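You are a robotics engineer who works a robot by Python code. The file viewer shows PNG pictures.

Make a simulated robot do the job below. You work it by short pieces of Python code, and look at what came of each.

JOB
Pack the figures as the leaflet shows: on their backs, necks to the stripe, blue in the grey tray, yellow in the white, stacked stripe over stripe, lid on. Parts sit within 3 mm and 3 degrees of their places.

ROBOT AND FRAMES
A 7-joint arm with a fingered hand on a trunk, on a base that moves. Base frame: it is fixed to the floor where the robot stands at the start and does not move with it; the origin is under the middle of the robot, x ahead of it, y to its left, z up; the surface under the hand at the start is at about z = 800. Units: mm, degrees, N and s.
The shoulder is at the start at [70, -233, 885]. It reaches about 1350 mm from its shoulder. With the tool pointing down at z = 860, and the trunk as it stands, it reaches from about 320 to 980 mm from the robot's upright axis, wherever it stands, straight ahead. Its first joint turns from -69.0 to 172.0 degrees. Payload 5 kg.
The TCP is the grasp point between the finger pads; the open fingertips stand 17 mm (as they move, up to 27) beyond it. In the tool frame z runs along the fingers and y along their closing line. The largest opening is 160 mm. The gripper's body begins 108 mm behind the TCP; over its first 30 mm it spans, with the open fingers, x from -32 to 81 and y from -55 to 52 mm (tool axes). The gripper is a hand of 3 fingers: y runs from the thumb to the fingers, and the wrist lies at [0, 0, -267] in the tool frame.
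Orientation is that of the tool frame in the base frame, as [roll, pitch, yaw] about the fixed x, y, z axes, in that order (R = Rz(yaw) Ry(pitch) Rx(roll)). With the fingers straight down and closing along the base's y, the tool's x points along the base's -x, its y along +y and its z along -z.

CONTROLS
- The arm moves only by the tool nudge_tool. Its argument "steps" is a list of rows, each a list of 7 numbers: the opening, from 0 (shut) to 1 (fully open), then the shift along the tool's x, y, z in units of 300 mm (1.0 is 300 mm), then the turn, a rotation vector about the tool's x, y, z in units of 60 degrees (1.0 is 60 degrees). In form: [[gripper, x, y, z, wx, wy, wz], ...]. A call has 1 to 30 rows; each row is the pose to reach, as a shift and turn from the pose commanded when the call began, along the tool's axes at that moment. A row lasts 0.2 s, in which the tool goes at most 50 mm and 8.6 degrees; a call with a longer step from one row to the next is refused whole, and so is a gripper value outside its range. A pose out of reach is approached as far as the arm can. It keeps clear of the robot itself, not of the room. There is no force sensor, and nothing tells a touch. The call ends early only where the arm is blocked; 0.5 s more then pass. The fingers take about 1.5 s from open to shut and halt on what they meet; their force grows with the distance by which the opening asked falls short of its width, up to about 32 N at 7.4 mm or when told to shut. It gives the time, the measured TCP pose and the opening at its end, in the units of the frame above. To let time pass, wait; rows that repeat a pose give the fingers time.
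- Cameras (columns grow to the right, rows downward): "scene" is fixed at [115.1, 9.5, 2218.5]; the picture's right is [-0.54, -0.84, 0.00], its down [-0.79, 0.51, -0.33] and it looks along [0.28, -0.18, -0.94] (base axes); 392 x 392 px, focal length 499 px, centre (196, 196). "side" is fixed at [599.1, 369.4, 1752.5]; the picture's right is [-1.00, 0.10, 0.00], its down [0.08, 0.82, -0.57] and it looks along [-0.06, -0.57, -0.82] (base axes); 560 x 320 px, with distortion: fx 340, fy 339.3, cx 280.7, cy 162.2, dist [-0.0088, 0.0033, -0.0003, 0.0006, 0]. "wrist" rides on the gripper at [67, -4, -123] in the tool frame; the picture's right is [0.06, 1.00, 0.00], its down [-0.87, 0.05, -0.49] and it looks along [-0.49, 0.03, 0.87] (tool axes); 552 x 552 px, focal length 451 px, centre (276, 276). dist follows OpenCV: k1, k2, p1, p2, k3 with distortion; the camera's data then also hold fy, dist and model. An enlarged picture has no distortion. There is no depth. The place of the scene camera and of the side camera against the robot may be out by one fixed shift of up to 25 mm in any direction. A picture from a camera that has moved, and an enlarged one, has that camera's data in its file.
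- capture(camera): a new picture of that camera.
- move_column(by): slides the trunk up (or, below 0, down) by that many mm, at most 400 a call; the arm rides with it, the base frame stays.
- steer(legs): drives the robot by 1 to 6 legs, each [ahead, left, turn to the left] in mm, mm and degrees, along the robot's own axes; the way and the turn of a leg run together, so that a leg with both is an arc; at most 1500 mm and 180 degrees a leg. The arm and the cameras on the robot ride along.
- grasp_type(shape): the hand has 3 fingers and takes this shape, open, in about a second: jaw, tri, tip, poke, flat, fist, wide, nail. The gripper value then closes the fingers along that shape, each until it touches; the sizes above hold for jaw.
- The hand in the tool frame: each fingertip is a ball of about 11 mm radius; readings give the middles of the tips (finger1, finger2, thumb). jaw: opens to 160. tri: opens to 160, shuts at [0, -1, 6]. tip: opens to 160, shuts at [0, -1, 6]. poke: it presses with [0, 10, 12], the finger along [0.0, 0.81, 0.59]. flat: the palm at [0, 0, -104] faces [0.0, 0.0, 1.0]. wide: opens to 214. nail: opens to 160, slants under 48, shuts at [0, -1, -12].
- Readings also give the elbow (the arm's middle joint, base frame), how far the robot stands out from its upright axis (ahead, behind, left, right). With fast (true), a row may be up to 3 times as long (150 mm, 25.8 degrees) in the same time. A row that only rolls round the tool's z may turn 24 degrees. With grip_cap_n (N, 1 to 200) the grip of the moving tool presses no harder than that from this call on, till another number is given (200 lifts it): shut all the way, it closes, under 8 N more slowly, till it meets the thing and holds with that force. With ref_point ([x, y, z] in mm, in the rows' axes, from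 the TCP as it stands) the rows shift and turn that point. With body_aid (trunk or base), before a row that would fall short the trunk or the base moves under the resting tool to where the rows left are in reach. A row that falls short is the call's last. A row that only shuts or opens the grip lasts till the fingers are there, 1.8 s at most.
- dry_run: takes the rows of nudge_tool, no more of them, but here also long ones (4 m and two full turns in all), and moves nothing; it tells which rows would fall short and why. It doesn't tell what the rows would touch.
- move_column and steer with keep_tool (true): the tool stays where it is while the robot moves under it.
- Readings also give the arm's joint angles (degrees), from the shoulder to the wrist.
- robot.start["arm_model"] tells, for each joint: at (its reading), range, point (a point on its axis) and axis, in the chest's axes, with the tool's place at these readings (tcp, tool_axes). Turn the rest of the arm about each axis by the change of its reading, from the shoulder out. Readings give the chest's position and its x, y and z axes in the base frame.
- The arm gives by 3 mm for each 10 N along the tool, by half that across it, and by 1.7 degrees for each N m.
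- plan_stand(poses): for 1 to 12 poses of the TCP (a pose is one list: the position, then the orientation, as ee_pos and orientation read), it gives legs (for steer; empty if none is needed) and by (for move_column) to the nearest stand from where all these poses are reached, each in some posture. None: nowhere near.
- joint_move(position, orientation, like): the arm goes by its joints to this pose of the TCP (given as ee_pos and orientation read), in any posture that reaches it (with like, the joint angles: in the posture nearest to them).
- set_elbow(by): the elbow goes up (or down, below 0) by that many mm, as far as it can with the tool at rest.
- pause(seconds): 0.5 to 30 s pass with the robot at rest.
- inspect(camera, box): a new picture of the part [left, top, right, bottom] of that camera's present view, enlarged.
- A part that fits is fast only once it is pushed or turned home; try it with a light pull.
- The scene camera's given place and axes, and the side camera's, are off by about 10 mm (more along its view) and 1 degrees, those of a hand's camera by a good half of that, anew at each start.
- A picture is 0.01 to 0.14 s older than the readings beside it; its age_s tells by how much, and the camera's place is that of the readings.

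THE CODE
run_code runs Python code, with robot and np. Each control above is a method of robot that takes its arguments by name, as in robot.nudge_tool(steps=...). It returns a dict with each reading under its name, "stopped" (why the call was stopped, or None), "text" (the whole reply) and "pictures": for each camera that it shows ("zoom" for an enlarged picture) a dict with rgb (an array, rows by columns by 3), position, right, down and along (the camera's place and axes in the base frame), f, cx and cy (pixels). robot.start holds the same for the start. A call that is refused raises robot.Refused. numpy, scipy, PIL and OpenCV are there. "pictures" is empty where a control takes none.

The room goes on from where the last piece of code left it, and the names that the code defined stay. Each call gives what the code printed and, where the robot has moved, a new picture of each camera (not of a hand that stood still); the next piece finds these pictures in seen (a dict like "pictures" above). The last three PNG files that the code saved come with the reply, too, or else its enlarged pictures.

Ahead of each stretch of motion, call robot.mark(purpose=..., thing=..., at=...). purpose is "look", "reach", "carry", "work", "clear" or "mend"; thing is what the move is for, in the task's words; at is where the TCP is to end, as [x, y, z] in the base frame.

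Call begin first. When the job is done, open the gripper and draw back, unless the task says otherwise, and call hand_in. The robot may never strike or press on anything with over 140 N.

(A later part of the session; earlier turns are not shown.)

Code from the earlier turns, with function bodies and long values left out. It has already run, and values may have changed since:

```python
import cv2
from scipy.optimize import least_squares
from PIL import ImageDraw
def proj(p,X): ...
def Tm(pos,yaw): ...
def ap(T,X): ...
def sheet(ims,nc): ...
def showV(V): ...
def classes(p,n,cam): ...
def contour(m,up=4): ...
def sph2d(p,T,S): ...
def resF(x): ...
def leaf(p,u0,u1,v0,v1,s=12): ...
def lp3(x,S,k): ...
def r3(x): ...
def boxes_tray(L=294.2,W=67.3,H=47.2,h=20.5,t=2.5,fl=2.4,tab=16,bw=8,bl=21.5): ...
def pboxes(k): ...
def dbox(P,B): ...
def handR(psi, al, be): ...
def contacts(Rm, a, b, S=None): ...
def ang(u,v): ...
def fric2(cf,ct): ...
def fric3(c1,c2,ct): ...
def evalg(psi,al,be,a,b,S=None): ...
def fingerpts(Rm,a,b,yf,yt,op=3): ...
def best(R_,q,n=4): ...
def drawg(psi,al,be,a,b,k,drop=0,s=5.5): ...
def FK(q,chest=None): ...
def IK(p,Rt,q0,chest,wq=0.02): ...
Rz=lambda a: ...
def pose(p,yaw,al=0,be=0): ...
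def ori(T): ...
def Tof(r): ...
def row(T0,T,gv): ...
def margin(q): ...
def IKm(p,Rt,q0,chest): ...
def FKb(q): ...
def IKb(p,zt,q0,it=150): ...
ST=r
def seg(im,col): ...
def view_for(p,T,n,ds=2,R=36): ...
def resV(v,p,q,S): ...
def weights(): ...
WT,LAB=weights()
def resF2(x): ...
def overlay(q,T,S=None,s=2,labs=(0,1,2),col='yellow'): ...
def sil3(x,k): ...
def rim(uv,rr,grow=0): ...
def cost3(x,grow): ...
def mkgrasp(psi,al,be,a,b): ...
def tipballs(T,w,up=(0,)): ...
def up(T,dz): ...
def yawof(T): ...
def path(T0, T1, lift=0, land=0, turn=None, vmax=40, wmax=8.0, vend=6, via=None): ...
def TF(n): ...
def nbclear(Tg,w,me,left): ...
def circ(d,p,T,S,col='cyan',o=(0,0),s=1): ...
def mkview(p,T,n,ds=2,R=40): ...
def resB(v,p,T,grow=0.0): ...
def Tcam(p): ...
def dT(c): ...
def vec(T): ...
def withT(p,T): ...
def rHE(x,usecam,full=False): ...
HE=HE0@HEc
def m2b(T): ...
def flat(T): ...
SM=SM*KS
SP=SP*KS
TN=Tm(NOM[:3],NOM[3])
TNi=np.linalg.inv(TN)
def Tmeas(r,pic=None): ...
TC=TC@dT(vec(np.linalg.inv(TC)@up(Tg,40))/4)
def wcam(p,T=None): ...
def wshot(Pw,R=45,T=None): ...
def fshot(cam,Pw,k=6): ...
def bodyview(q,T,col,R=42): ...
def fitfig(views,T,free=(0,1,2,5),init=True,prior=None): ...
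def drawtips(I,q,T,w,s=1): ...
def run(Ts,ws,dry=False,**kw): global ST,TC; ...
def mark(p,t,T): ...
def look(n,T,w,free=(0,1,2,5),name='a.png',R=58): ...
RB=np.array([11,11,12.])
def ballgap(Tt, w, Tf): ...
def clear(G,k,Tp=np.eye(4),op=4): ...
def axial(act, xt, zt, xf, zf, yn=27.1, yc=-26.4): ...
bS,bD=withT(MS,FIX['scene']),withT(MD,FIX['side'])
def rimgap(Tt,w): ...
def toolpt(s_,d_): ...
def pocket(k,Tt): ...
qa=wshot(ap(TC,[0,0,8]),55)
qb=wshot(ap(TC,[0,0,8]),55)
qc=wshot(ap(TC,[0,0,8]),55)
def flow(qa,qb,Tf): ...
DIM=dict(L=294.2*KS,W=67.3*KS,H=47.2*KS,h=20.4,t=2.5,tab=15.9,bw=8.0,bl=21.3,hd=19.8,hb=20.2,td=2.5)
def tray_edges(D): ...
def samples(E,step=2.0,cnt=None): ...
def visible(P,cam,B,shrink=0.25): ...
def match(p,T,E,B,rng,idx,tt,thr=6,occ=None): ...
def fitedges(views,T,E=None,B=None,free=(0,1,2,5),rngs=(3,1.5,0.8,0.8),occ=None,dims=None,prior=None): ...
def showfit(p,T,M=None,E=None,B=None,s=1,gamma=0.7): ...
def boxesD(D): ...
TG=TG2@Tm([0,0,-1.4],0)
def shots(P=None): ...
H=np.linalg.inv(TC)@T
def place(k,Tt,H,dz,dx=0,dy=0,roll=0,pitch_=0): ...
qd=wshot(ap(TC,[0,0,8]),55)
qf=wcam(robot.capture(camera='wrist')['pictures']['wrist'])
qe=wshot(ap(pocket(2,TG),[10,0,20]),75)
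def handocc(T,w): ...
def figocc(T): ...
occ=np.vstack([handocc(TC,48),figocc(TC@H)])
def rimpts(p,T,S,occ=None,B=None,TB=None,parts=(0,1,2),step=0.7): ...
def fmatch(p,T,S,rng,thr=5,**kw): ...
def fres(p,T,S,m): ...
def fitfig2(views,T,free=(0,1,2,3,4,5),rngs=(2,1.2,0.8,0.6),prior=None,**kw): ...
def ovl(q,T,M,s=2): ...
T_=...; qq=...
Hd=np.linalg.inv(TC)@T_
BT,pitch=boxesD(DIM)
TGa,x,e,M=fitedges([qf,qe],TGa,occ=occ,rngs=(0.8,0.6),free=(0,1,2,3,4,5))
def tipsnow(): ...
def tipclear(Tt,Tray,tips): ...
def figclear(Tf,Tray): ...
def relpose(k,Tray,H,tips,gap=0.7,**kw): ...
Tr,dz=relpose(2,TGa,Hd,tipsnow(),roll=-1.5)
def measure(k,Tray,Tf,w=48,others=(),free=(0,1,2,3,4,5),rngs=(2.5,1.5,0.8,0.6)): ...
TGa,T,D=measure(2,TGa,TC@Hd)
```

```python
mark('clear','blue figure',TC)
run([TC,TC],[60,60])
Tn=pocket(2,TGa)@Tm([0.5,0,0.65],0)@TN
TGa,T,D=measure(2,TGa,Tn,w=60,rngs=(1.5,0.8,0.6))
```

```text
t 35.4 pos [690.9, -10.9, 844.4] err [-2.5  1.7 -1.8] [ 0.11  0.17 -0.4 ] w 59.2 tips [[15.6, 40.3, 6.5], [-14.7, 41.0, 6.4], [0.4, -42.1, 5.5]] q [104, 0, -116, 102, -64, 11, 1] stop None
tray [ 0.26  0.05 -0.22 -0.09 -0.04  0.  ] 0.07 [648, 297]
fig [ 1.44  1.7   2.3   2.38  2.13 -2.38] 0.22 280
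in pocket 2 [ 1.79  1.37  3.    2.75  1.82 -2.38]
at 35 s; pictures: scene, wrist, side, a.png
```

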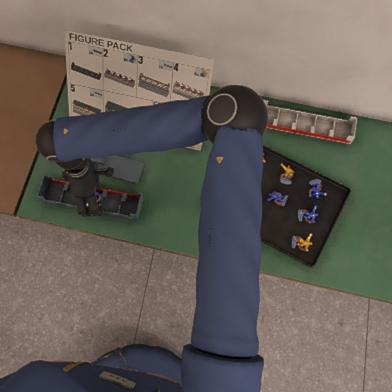

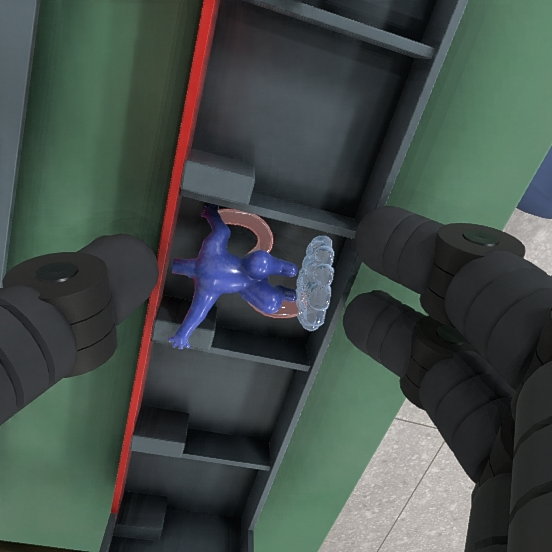

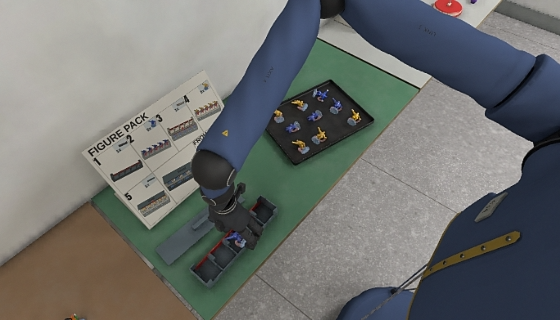

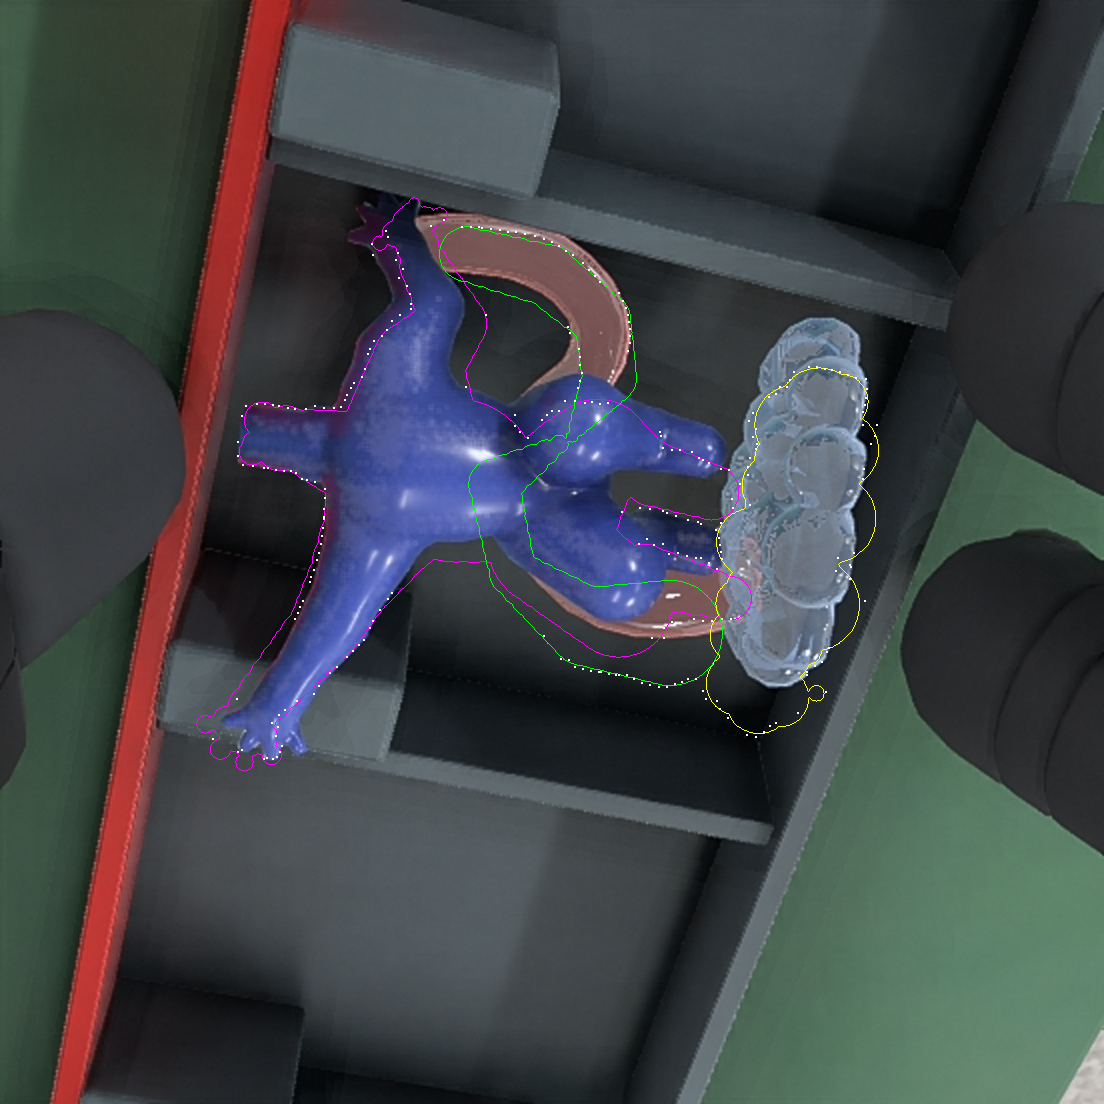

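```python
def seatfit(k,Ty,col,w=60,T0=None,name='a.png',show=True):
    Tn=pocket(k,Ty)@Tm([0,0,0.65],0)@TN if T0 is None else T0
    q=wshot(ap(Tn,[0,-3,13]),50)
    T1,x,e=fitfig([bodyview(q,Tn,col)],Tn,(0,1,5)); C=Tm([3,-4,17.5],0)
    for fr in ((0,1,2,3,4,5),(0,1,2,5),(0,1,5)):
        T2,x,e,M=fitfig2([q],T1,free=fr,occ=handocc(TC,w),B=BT,TB=Ty,rngs=(1.5,1,0.7,0.6))
        D=vec(np.linalg.inv(pocket(k,Ty)@C)@T2@TNi@C); print(' pocket',k,fr,D,round(e,3),len(M[0]['idx']))
    if show: ovl(q,T2,M[0]).save(name)
    return T2,D,q
T,D,q=seatfit(2,TGa,'B')
print(vec(np.linalg.inv(pocket(2,TGa))@T@TNi),figclear(T,TGa))
```

```text
pocket 2 (0, 1, 2, 3, 4, 5) [ 3.21  1.85 -0.03 -0.86 -0.19  5.73] 0.161 416
 pocket 2 (0, 1, 2, 5) [ 3.2   1.85 -0.09  0.   -0.    5.29] 0.172 416
 pocket 2 (0, 1, 5) [ 3.55  1.92  0.65  0.   -0.    5.27] 0.181 419
[ 3.19  1.62  0.65  0.   -0.    5.27] 2.0680469733725255
at 35 s; pictures: a.png
```

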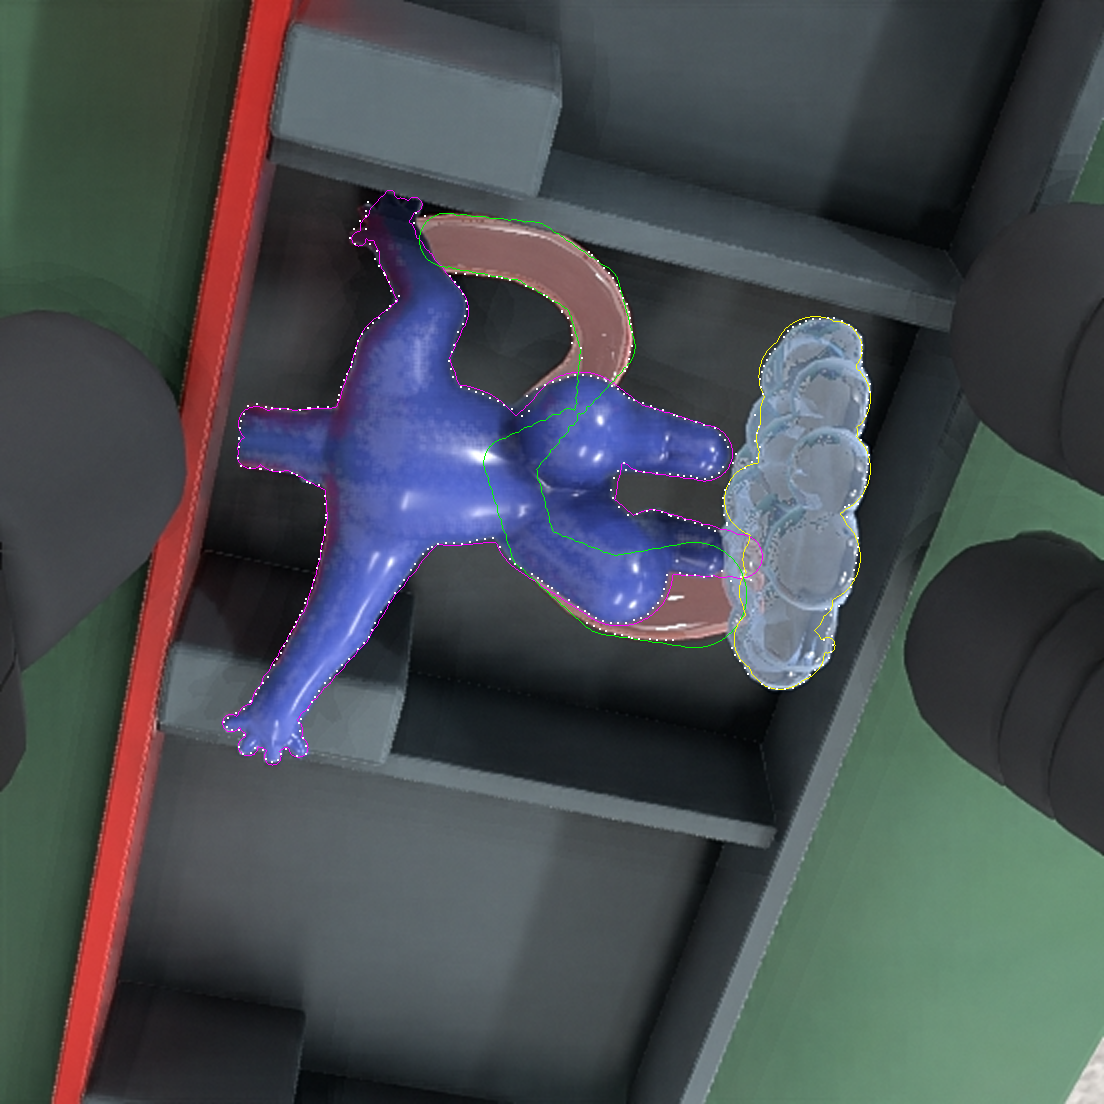

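```python
SEAT={('G',2):T}
T,_,_,_=fitfig2([q],T,free=(0,1,2,5),occ=handocc(TC,60),B=BT,TB=TGa,rngs=(0.8,0.6)); SEAT[('G',2)]=T
def tipsw(w): return np.array([[15,w/2+10.8,6],[-15,w/2+10.8,6],[0,-w/2-11.6,5]])
SL=np.array([[0,.55,-.83],[0,.55,-.83],[0,-.28,-.96]])
def gapsfig(Tt,w,Tf):
    Pb=ap(TN@np.linalg.inv(Tf)@Tt,np.stack([tipsw(w)+SL*b for b in (0,7,14,21)]))
    return (np.linalg.norm(Pb[:,:,None]-SP[:,:3],axis=-1)-SP[:,3]).min((0,2))-RB
def gapstray(Tt,w,Tray): return np.min([dbox(ap(np.linalg.inv(Tray)@Tt,tipsw(w)+SL*b),BT)-RB for b in (0,7,14,21)],0)
def byball(i,Ppk,Rm,w,Pk):
    T=np.eye(4); T[:3,:3]=Rm; T[:3,3]=np.array(Ppk)-Rm@tipsw(w)[i]; return Pk@T
Pk=pocket(2,TGa); print(ap(np.linalg.inv(Pk)@TC,tipsw(59.2)))
Rm=handR(222,0,-3)
for x in (36,34,32,30,28,26):
    Tt=byball(0,[x,-20.5,33],Rm,70,Pk); print(x,gapsfig(Tt,70,T),gapstray(Tt,70,TGa),ap(np.linalg.inv(Pk)@Tt,tipsw(70)).ravel())
Ta=byball(0,[33,-20.5,33],Rm,70,Pk); Ts=path(TC,Ta,vmax=15,wmax=7)
for t_ in Ts: print(gapsfig(t_,68,T),gapstray(t_,68,TGa))
```

```text
[[ 35.43 -33.64  35.3 ]
 [  6.17 -40.15  34.05]
 [  3.18  42.75  32.14]]
36 [ 6.1   5.74 10.45] [ 4.4   3.12 -2.43] [ 36.   -20.5   33.    13.71 -40.57  33.   -36.93  38.07  29.16]
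34 [ 4.55  5.37 11.92] [ 3.81  3.12 -2.43] [ 34.   -20.5   33.    11.71 -40.57  33.   -38.93  38.07  29.16]
32 [ 3.09  5.19 13.46] [ 3.47  3.12 -2.43] [ 32.   -20.5   33.     9.71 -40.57  33.   -40.93  38.07  29.16]
30 [ 1.66  5.2  15.06] [ 3.4   3.12 -2.43] [ 30.   -20.5   33.     7.71 -40.57  33.   -42.93  38.07  29.16]
28 [-0.09  5.26 16.71] [ 3.4   3.12 -2.43] [ 28.   -20.5   33.     5.71 -40.57  33.   -44.93  38.07  29.16]
26 [-1.77  5.06 18.4 ] [ 3.48  3.12 -2.43] [ 26.   -20.5   33.     3.71 -40.57  33.   -46.93  38.07  29.16]
[12.71  9.29  9.71] [3.73 6.16 4.55]
[10.47  8.92  9.19] [3.11 5.77 3.17]
[8.1  8.09 6.7 ] [2.74 5.09 1.49]
[5.78 6.8  7.31] [ 3.32  4.16 -0.36]
[ 4.    5.32 10.07] [ 3.78  3.23 -1.96]
[ 3.29  4.47 11.69] [ 3.46  2.75 -2.67]
at 35 s; pictures: none, as the robot has not moved
```

```python
Rm=handR(222,0,3); Pk=pocket(2,TGa)
Ta=byball(0,[31,-20.5,33],Rm,70,Pk); Tb=byball(0,[25,-20.5,33],Rm,70,Pk)
Ts=path(TC,Ta,vmax=15,wmax=7); print(np.min([np.r_[gapsfig(t_,68,T),gapstray(t_,68,TGa)] for t_ in Ts],0),gapstray(Tb,70,TGa))
mark('mend','blue figure',Tb)
run(Ts+[byball(0,[x,-20.5,33],Rm,70,Pk) for x in (29,27.5,26,25)],70)
def trayfit(Tray,figs=(),w=60,rngs=(2.5,1.5,0.8,0.6),P=None,show=None):
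    qf=wcam(robot.capture(camera='wrist')['pictures']['wrist']); q=wshot(ap(TC,[5,0,15]) if P is None else P,70)
    occ=np.vstack([handocc(TC,w)]+[figocc(t) for t in figs])
    Ty,x,e,M=fitedges([qf,q],Tray,occ=occ,rngs=rngs,free=(0,1,2,3,4,5),prior=[3,3,3,.3,.3,1]); print(' tray',x,round(e,2),[len(m[0]) for m in M])
    if show: showfit(qf,Ty,M[0],s=2).save(show)
    return Ty
Ty=trayfit(TGa,[T],70); T=Ty@np.linalg.inv(TGa)@T; TGa=Ty
T,D,q=seatfit(2,TGa,'B',70,T0=T@Tm([-1,0,0],-3)); print(ap(np.linalg.inv(pocket(2,TGa))@TC,tipsw(70)))
```

```text
[1.99 4.47 7.51 2.79 2.84 5.53] [3.62 3.12 6.77]
t 37.8 pos [711.5, 8.9, 846.9] err [-2.4  1.9 -1.8] [-0.08  0.21 -0.28] w 70.3 tips [[15.2, 46.3, 5.3], [-14.7, 44.7, 6.5], [0.0, -47.1, 4.0]] q [106, -1, -119, 104, -57, 6, -25] stop None
 tray [ 0.07 -0.21  0.21 -0.29  0.    0.11] 0.08 [562, 434]
 pocket 2 (0, 1, 2, 3, 4, 5) [ 1.87  1.15  0.09  0.47 -0.6  -5.33] 0.153 396
 pocket 2 (0, 1, 2, 5) [ 1.98  1.18  0.42  0.   -0.   -5.14] 0.169 401
 pocket 2 (0, 1, 5) [ 1.8   1.04 -0.11  0.   -0.   -5.23] 0.175 388
[[ 24.89 -20.51  32.68]
 [  2.56 -40.54  32.58]
 [-47.86  38.09  38.82]]
at 38 s; pictures: scene, wrist, side, a.png
```

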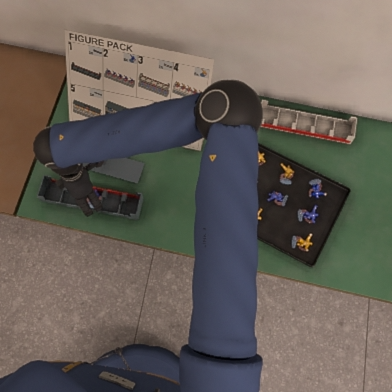

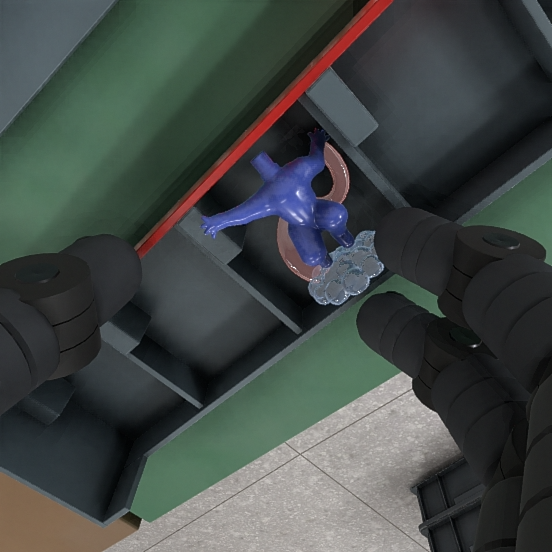

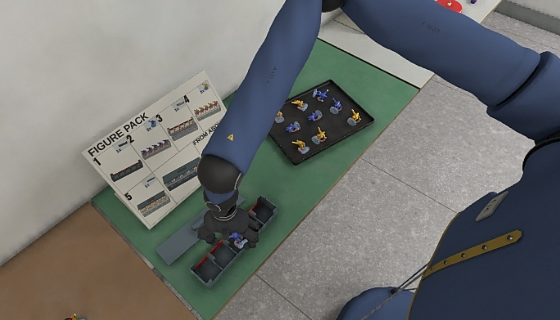

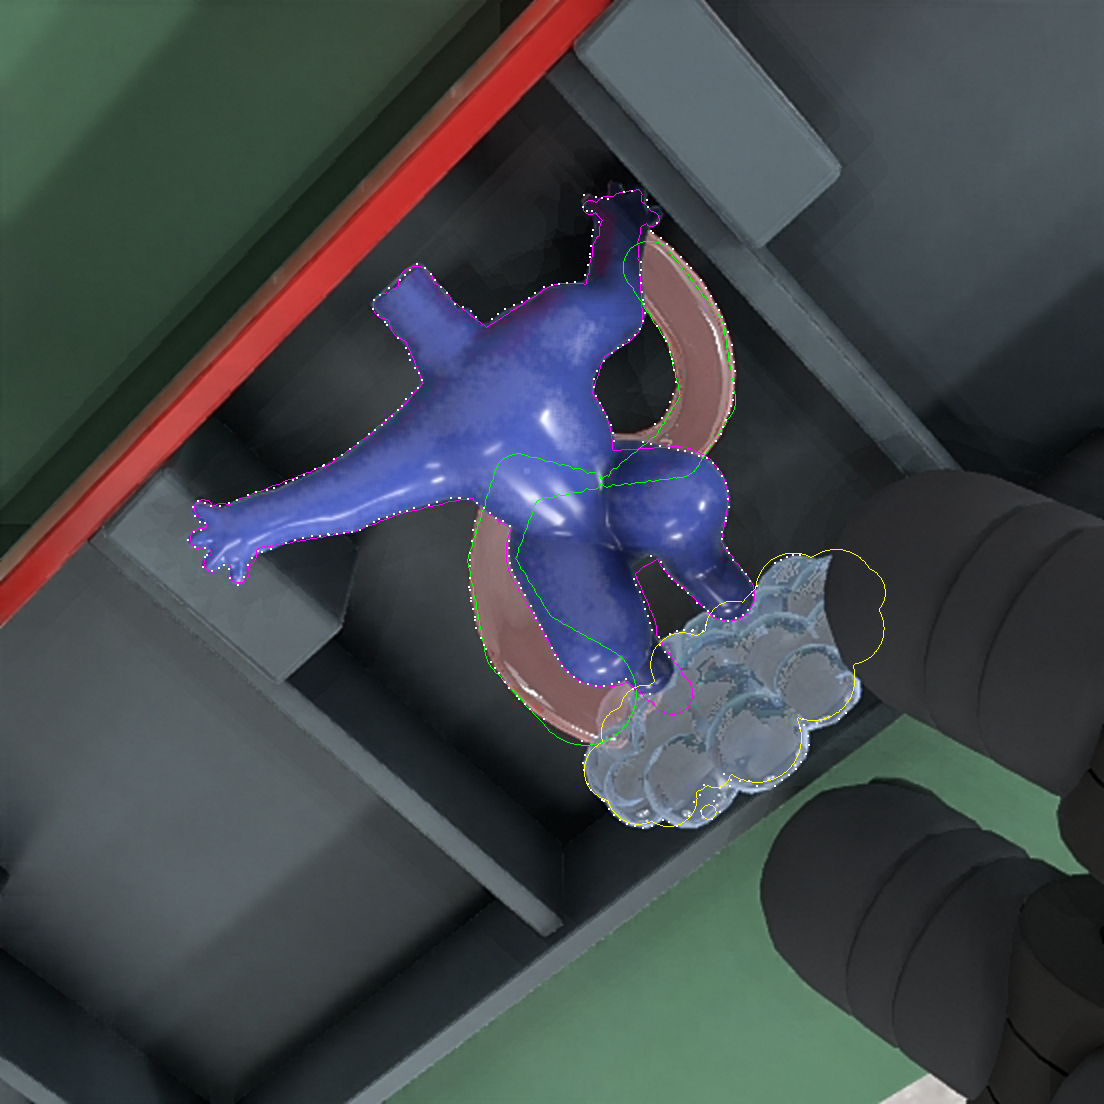

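```python
T,_,_,_=fitfig2([q],T,free=(0,1,2,5),occ=handocc(TC,70),B=BT,TB=TGa,rngs=(0.8,0.6)); Pk=pocket(2,TGa); Pi=np.linalg.inv(Pk)
hc=ap(Pi@T,[-20.6,16,23.6]); print(hc)
Rm=handR(222,0,0)
for y in (41,39,38,37,36,35):
    Tt=byball(2,[hc[0]-1,y,33.6],Rm,70,Pk); print(y,gapsfig(Tt,70,T),gapstray(Tt,70,TGa),np.linalg.norm([-1,y-hc[1],33.6-hc[2]])-12-2.6)
Ta=byball(2,[hc[0]-1,41.5,33.6],Rm,70,Pk); Ts=path(TC,Ta,vmax=15,vend=5)
for t_ in Ts: print(gapsfig(t_,70,T),gapstray(t_,70,TGa))
```

```text
[-14.81  23.83  30.95]
41 [29.62 12.89  1.31] [7.03 1.65 2.85] 2.805370129918893
39 [29.42 14.02 -0.65] [5.6  2.38 2.02] 0.8354363788311292
38 [29.35 14.62 -1.62] [4.94 2.83 1.7 ] -0.14643332503430928
37 [29.31 15.24 -2.59] [4.3  3.34 1.44] -1.1256360799326015
36 [29.29 15.89 -3.55] [3.71 3.91 1.25] -2.101545036559543
35 [29.3  16.55 -4.51] [3.17 4.51 1.14] -3.0733235537781884
[ 6.67  3.81 15.04] [3.17 2.4  5.8 ]
[16.96  5.83  6.61] [6.39 1.93 4.43]
[25.53  9.91  2.43] [7.07 1.64 3.49]
[29.68 12.62  1.8 ] [7.41 1.52 3.1 ]
at 38 s; pictures: none, as the robot has not moved
```

```python
Tb=byball(2,[hc[0]-1,37.2,33.6],Rm,70,Pk); mark('mend','blue figure',Tb)
run(Ts+[byball(2,[hc[0]-1,y,33.6],Rm,70,Pk) for y in (39.5,38,37.2)],70)
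Ty=trayfit(TGa,[T],70,P=ap(Pk,[0,0,20])); T=Ty@np.linalg.inv(TGa)@T; TGa=Ty
T,D,q=seatfit(2,TGa,'B',70,T0=T@Tm([0,0,0],2)); print(ap(np.linalg.inv(pocket(2,TGa))@TC,tipsw(70)))
```

```text
t 39.5 pos [689.3, -12.8, 844.3] err [-1.5  2.3 -1.8] [-0.06  0.12 -0.06] w 70.0 tips [[15.2, 46.3, 5.3], [-14.7, 44.7, 6.5], [0.0, -47.1, 4.0]] q [106, 1, -120, 104, -58, 9, -27] stop None
 tray [ 0.42 -0.45 -0.39 -0.   -0.09  0.15] 0.08 [603, 423]
 pocket 2 (0, 1, 2, 3, 4, 5) [ 1.93  0.9   0.19 -1.14  0.43 -4.79] 0.166 391
 pocket 2 (0, 1, 2, 5) [ 1.96  1.03  0.19  0.    0.   -5.26] 0.162 391
 pocket 2 (0, 1, 5) [ 2.05  1.08  0.4   0.   -0.   -5.27] 0.172 391
[[ 56.74 -21.13  32.9 ]
 [ 34.39 -41.15  32.93]
 [-16.08  37.69  34.01]]
at 39 s; pictures: scene, wrist, side, a.png
```

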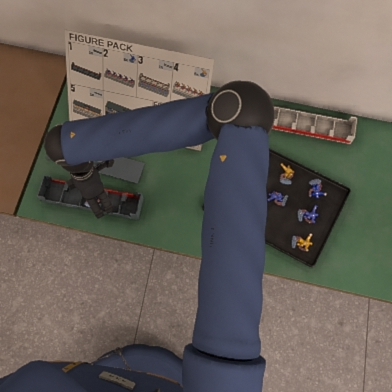

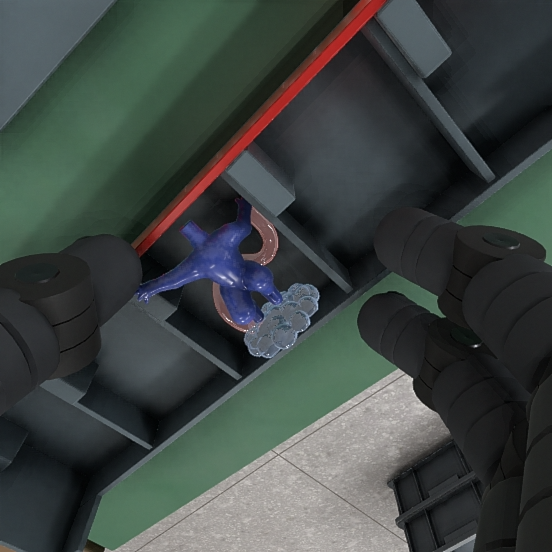

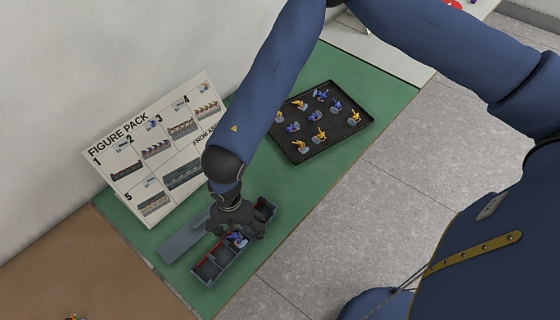

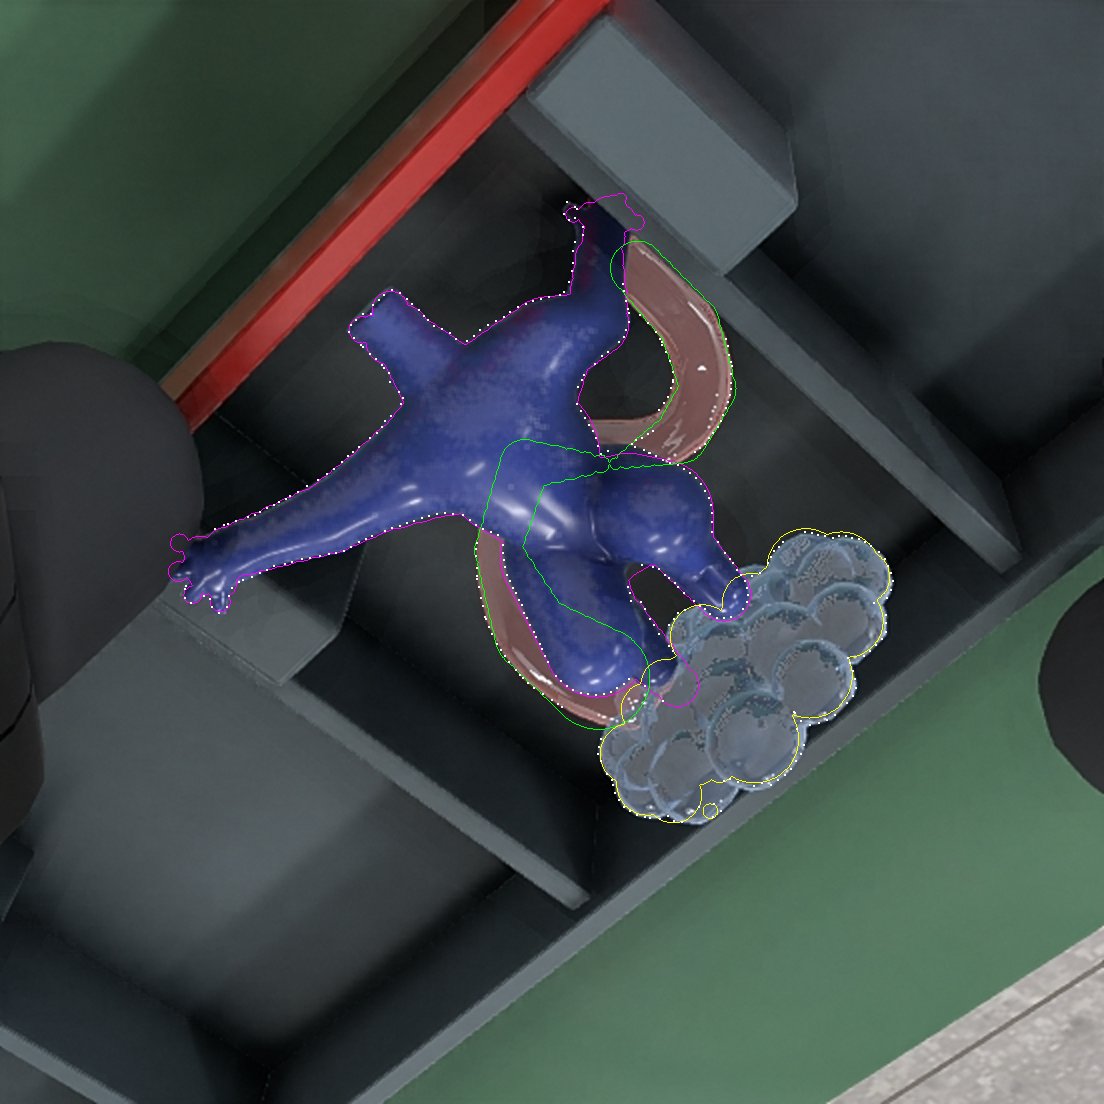

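```python
def nudge(d,k,Tray,w,n=2):
    D=Tray[:3,:3]@np.array(d,float); Ts=[]
    for i in range(1,n+1): t=TC.copy(); t[:3,3]+=D*i/n; Ts.append(t)
    return run(Ts,w)
nudge([0.3,-2,-0.3],2,TGa,70)
Ty=trayfit(TGa,[T],70,P=ap(Pk,[0,0,20]),rngs=(1.5,0.8,0.6)); T=Ty@np.linalg.inv(TGa)@T; TGa=Ty
T,D,q=seatfit(2,TGa,'B',70,T0=T@Tm([0,0,0],2)); print(ap(np.linalg.inv(pocket(2,TGa))@TC,tipsw(70)))
```

```text
t 40.0 pos [687.4, -11.0, 844.2] err [-1.7  2.9 -1.6] [-0.06  0.12 -0.06] w 70.0 tips [[15.2, 46.3, 5.3], [-14.7, 44.7, 6.5], [0.0, -47.1, 4.0]] q [106, 1, -119, 105, -58, 9, -26] stop None
 tray [ 0.16  0.18 -0.3   0.01 -0.02  0.  ] 0.07 [593, 413]
 pocket 2 (0, 1, 2, 3, 4, 5) [ 2.58 -0.81  0.14 -1.17  0.54 -3.56] 0.165 391
 pocket 2 (0, 1, 2, 5) [ 2.73 -0.61  0.39  0.   -0.   -3.98] 0.179 391
 pocket 2 (0, 1, 5) [ 2.73 -0.6   0.4   0.   -0.   -3.98] 0.18 387
[[ 56.89 -23.31  32.88]
 [ 34.55 -43.33  32.93]
 [-15.92  35.51  34.01]]
at 40 s; pictures: scene, wrist, side, a.png
```

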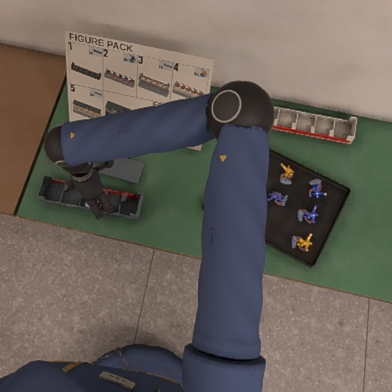

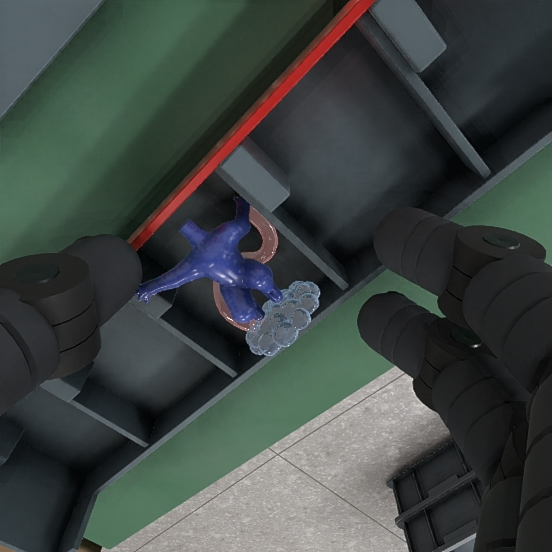

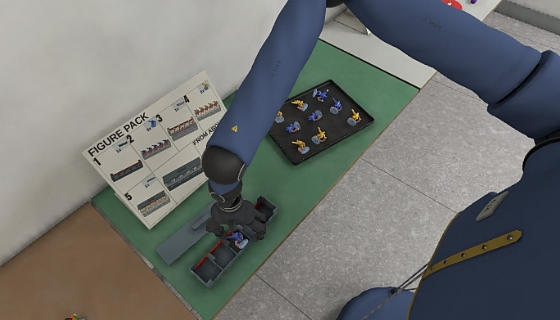

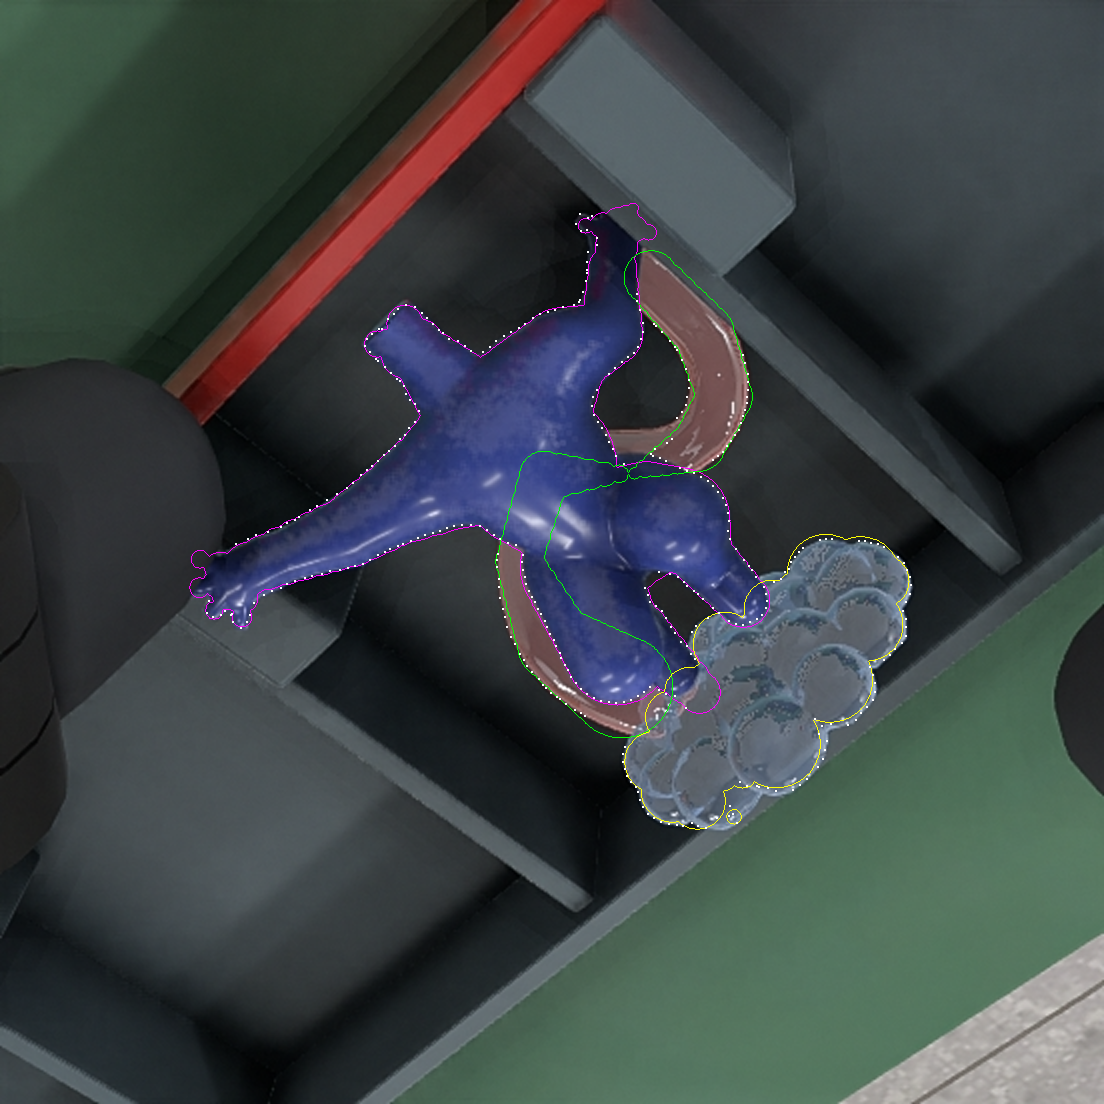

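```python
nudge([-2.4,-1.5,0],2,TGa,70)
Ty=trayfit(TGa,[T],70,P=ap(Pk,[0,0,20]),rngs=(1.5,0.8,0.6)); T=Ty@np.linalg.inv(TGa)@T; TGa=Ty
T,D,q=seatfit(2,TGa,'B',70,T0=T@Tm([0,0,0],2)); print(ap(np.linalg.inv(pocket(2,TGa))@TC,tipsw(70)))
```

```text
t 40.9 pos [687.2, -10.0, 842.7] err [-2.6  1.1 -3.1] [ 0.03  0.02 -0.16] w 70.0 tips [[15.2, 46.3, 5.3], [-14.7, 44.7, 6.5], [0.0, -47.1, 4.0]] q [106, 1, -119, 105, -58, 8, -26] stop None
 tray [-0.49  0.39  0.09  0.01  0.   -0.  ] 0.07 [583, 405]
 pocket 2 (0, 1, 2, 3, 4, 5) [ 2.36 -1.83  0.18 -1.03 -0.31 -1.17] 0.165 399
 pocket 2 (0, 1, 2, 5) [ 2.5  -1.65  0.49  0.    0.   -1.67] 0.177 405
 pocket 2 (0, 1, 5) [ 2.47 -1.68  0.4   0.   -0.   -1.63] 0.181 402
[[ 54.99 -25.19  32.79]
 [ 32.64 -45.2   32.84]
 [-17.83  33.63  33.92]]
at 41 s; pictures: scene, wrist, side, a.png
```

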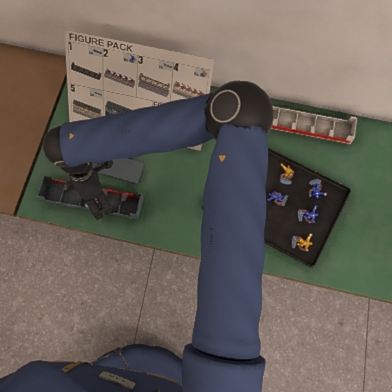

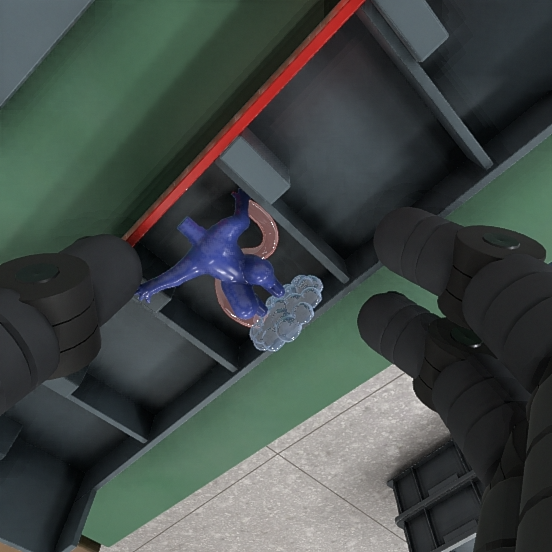

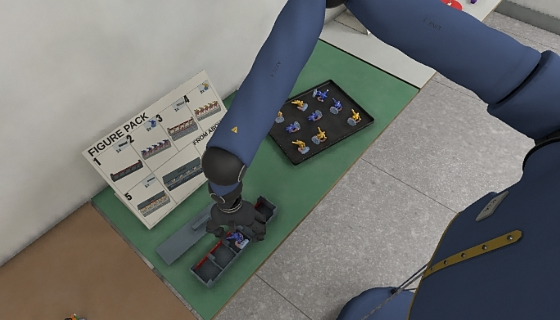

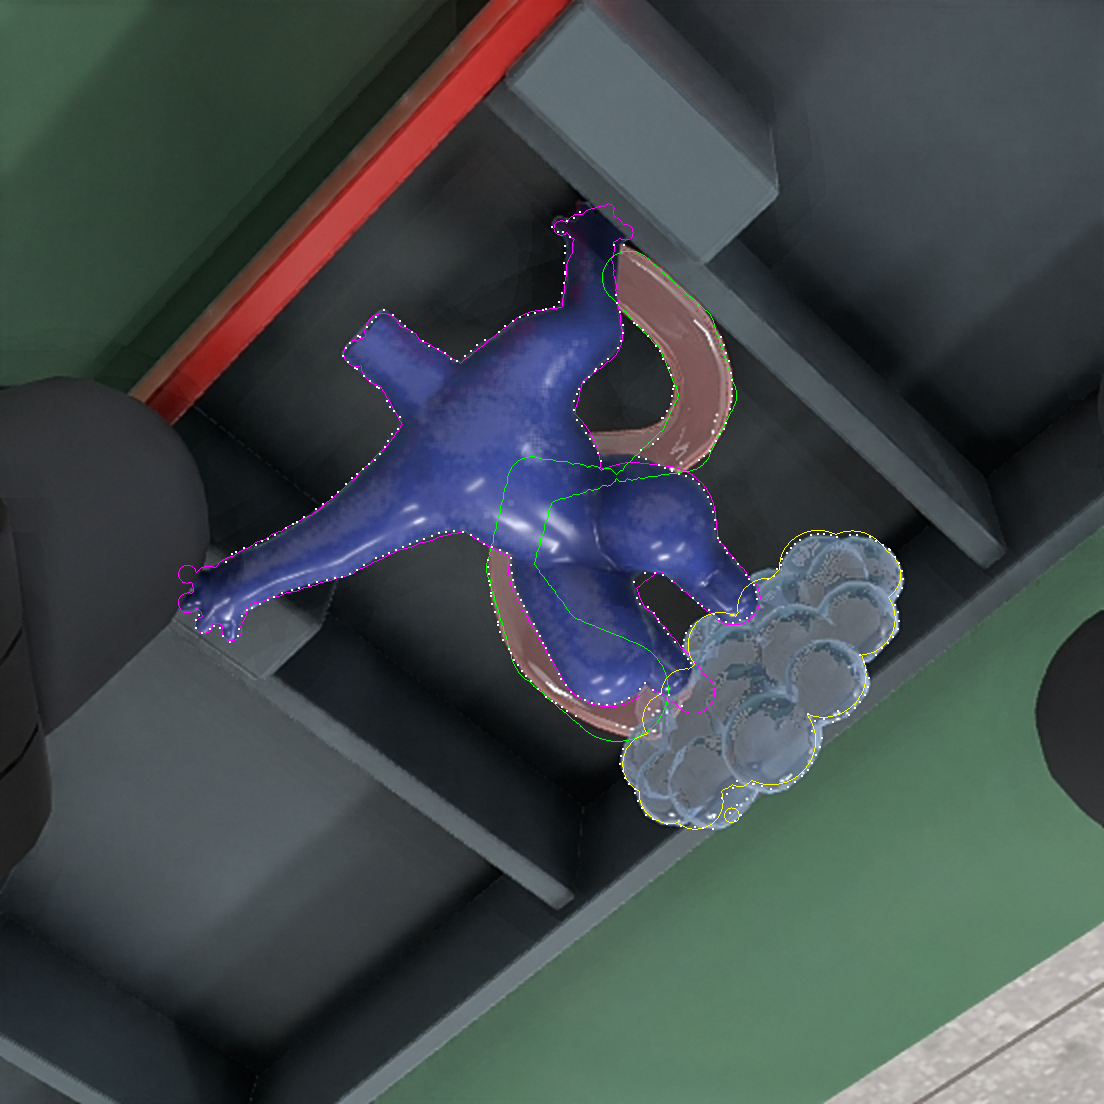

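```python
T,_,_,_=fitfig2([q],T,free=(0,1,2,5),occ=handocc(TC,70),B=BT,TB=TGa,rngs=(0.8,0.6)); Pk=pocket(2,TGa); Pi=np.linalg.inv(Pk)
d_=np.array([-0.6,0.8,-0.06])
for s_ in range(8,18):
    t=TC.copy(); t[:3,3]+=TGa[:3,:3]@d_*s_; print(s_,gapsfig(t,70,T),gapstray(t,70,TGa),ap(Pi@t,tipsw(70))[1])
```

```text
8 [21.33  6.43  5.55] [5.99 1.8  2.27] [ 27.84 -38.8   32.36]
9 [20.91  5.56  6.5 ] [6.54 1.46 2.58] [ 27.24 -38.    32.3 ]
10 [20.51  4.7   7.46] [7.1  1.17 2.92] [ 26.64 -37.2   32.24]
11 [20.13  3.86  8.42] [7.68 0.93 3.29] [ 26.04 -36.4   32.18]
12 [19.77  3.03  9.39] [8.27 0.73 3.7 ] [ 25.44 -35.6   32.12]
13 [19.45  2.18 10.36] [8.89 0.59 4.13] [ 24.84 -34.8   32.06]
14 [19.15  1.27 11.33] [9.51 0.5  4.6 ] [ 24.24 -34.    32.  ]
15 [18.88  0.38 12.3 ] [9.39 0.44 5.09] [ 23.64 -33.2   31.94]
16 [18.35 -0.53 13.28] [8.9  0.38 5.6 ] [ 23.04 -32.4   31.88]
17 [17.57 -1.42 14.26] [8.41 0.32 6.13] [ 22.44 -31.6   31.82]
at 41 s; pictures: none, as the robot has not moved
```

```python
d_=np.array([-0.6,0.8,-0.02]); Ts=[]
for s_ in (5,11,14.5,16.3):
    t=TC.copy(); t[:3,3]+=TGa[:3,:3]@d_*s_; Ts.append(t)
mark('mend','blue figure',Ts[-1]); run(Ts,70)
Ty=trayfit(TGa,[T],70,P=ap(Pk,[0,0,20]),rngs=(1.5,0.8,0.6)); T=Ty@np.linalg.inv(TGa)@T; TGa=Ty
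T,D,q=seatfit(2,TGa,'B',70,T0=T); print(ap(np.linalg.inv(pocket(2,TGa))@TC,tipsw(70)))
```

```text
t 42.0 pos [702.4, -10.9, 843.0] err [-3.5  2.5 -2.4] [-0.16  0.12 -0.06] w 70.1 tips [[15.2, 46.3, 5.3], [-14.2, 46.0, 6.1], [0.3, -47.1, 5.7]] q [106, 0, -119, 102, -58, 10, -28] stop None
 tray [-0.88  1.84  0.62  0.04  0.13  0.52] 0.06 [440, 320]
 pocket 2 (0, 1, 2, 3, 4, 5) [ 2.7   1.34  0.63 -0.63  0.36 -1.35] 0.166 414
 pocket 2 (0, 1, 2, 5) [ 2.71  1.42  0.63  0.    0.   -1.55] 0.158 408
 pocket 2 (0, 1, 5) [ 2.68  1.38  0.57  0.    0.   -1.57] 0.172 415
[[ 45.89 -14.39  31.96]
 [ 23.36 -34.2   31.97]
 [-26.4   45.09  32.88]]
at 42 s; pictures: scene, wrist, side, a.png
```

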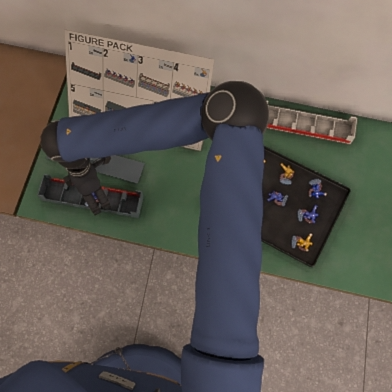

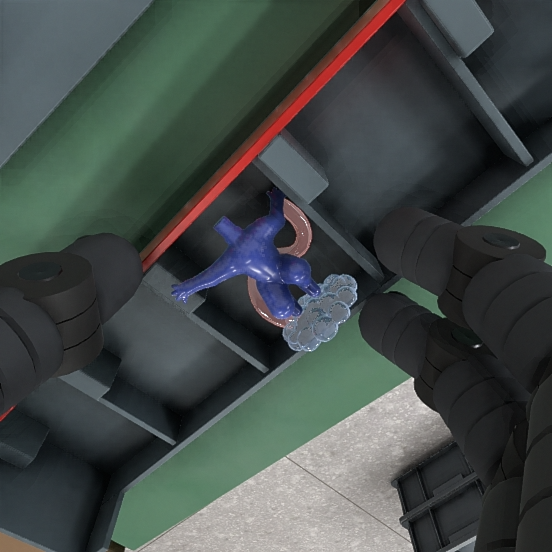

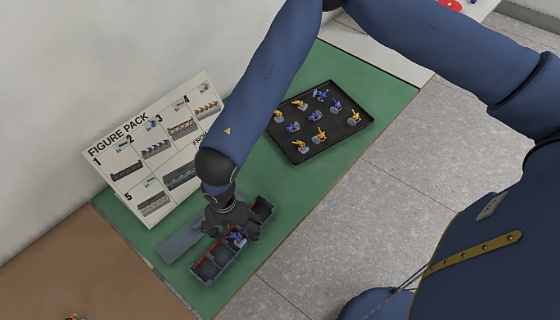

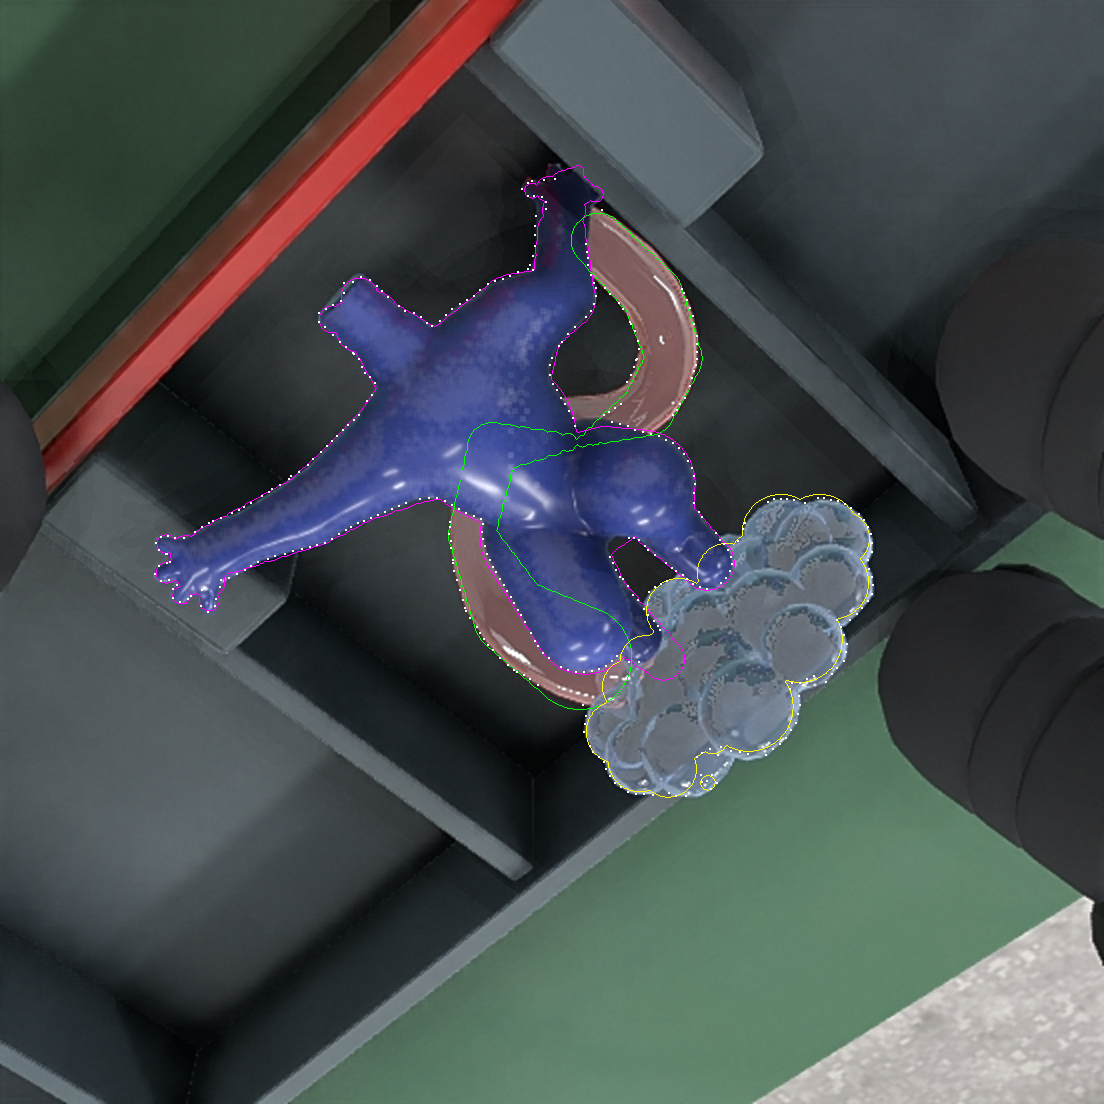

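```python
Ty=trayfit(TGa,[T],70,P=ap(Pk,[0,0,20]),rngs=(3,2,1.2,0.8,0.6),show='a.png')
def fixfit(T0,cams=('side','scene'),xs=(-110,110),occ=None,name=None,rngs=(3,1.5,0.8,0.8),E=None,B=None,free=(0,1,5),zz=20):
    vs=[fshot(c,ap(T0,[x,0,zz])) for c in cams for x in xs]
    Ty,x,e,M=fitedges(vs,T0,free=free,occ=occ,rngs=rngs,E=E,B=B); print(' fixed',x,round(e,2),[len(m[0]) for m in M])
    if name: sheet([showfit(v,Ty,m,E=E,B=B,s=1.3) for v,m in zip(vs,M)],2).save(name)
    return Ty
TGf0,x,e,M=fitedges([bS,bD],TG,rngs=(2,1,0.8)); print(TGf0[:3,3],x,e)
Tf=fixfit(TGf0,name='b.png',occ=np.vstack([handocc(TC,70),[[*ap(TC,[0,0,-z_]),60] for z_ in (90,130,170,220,270,330)]]))
```

```text
tray [-0.26  1.1  -0.45  1.44  0.21 -1.01] 0.16 [476, 323]
[698.76  -0.85 807.04] [ 0.01 -0.15  0.12 -0.  ] 0.0909857629647521
 fixed [-0.54  1.31 -0.82] 0.35 [535, 186, 383, 296]
at 42 s; pictures: a.png, b.png
```

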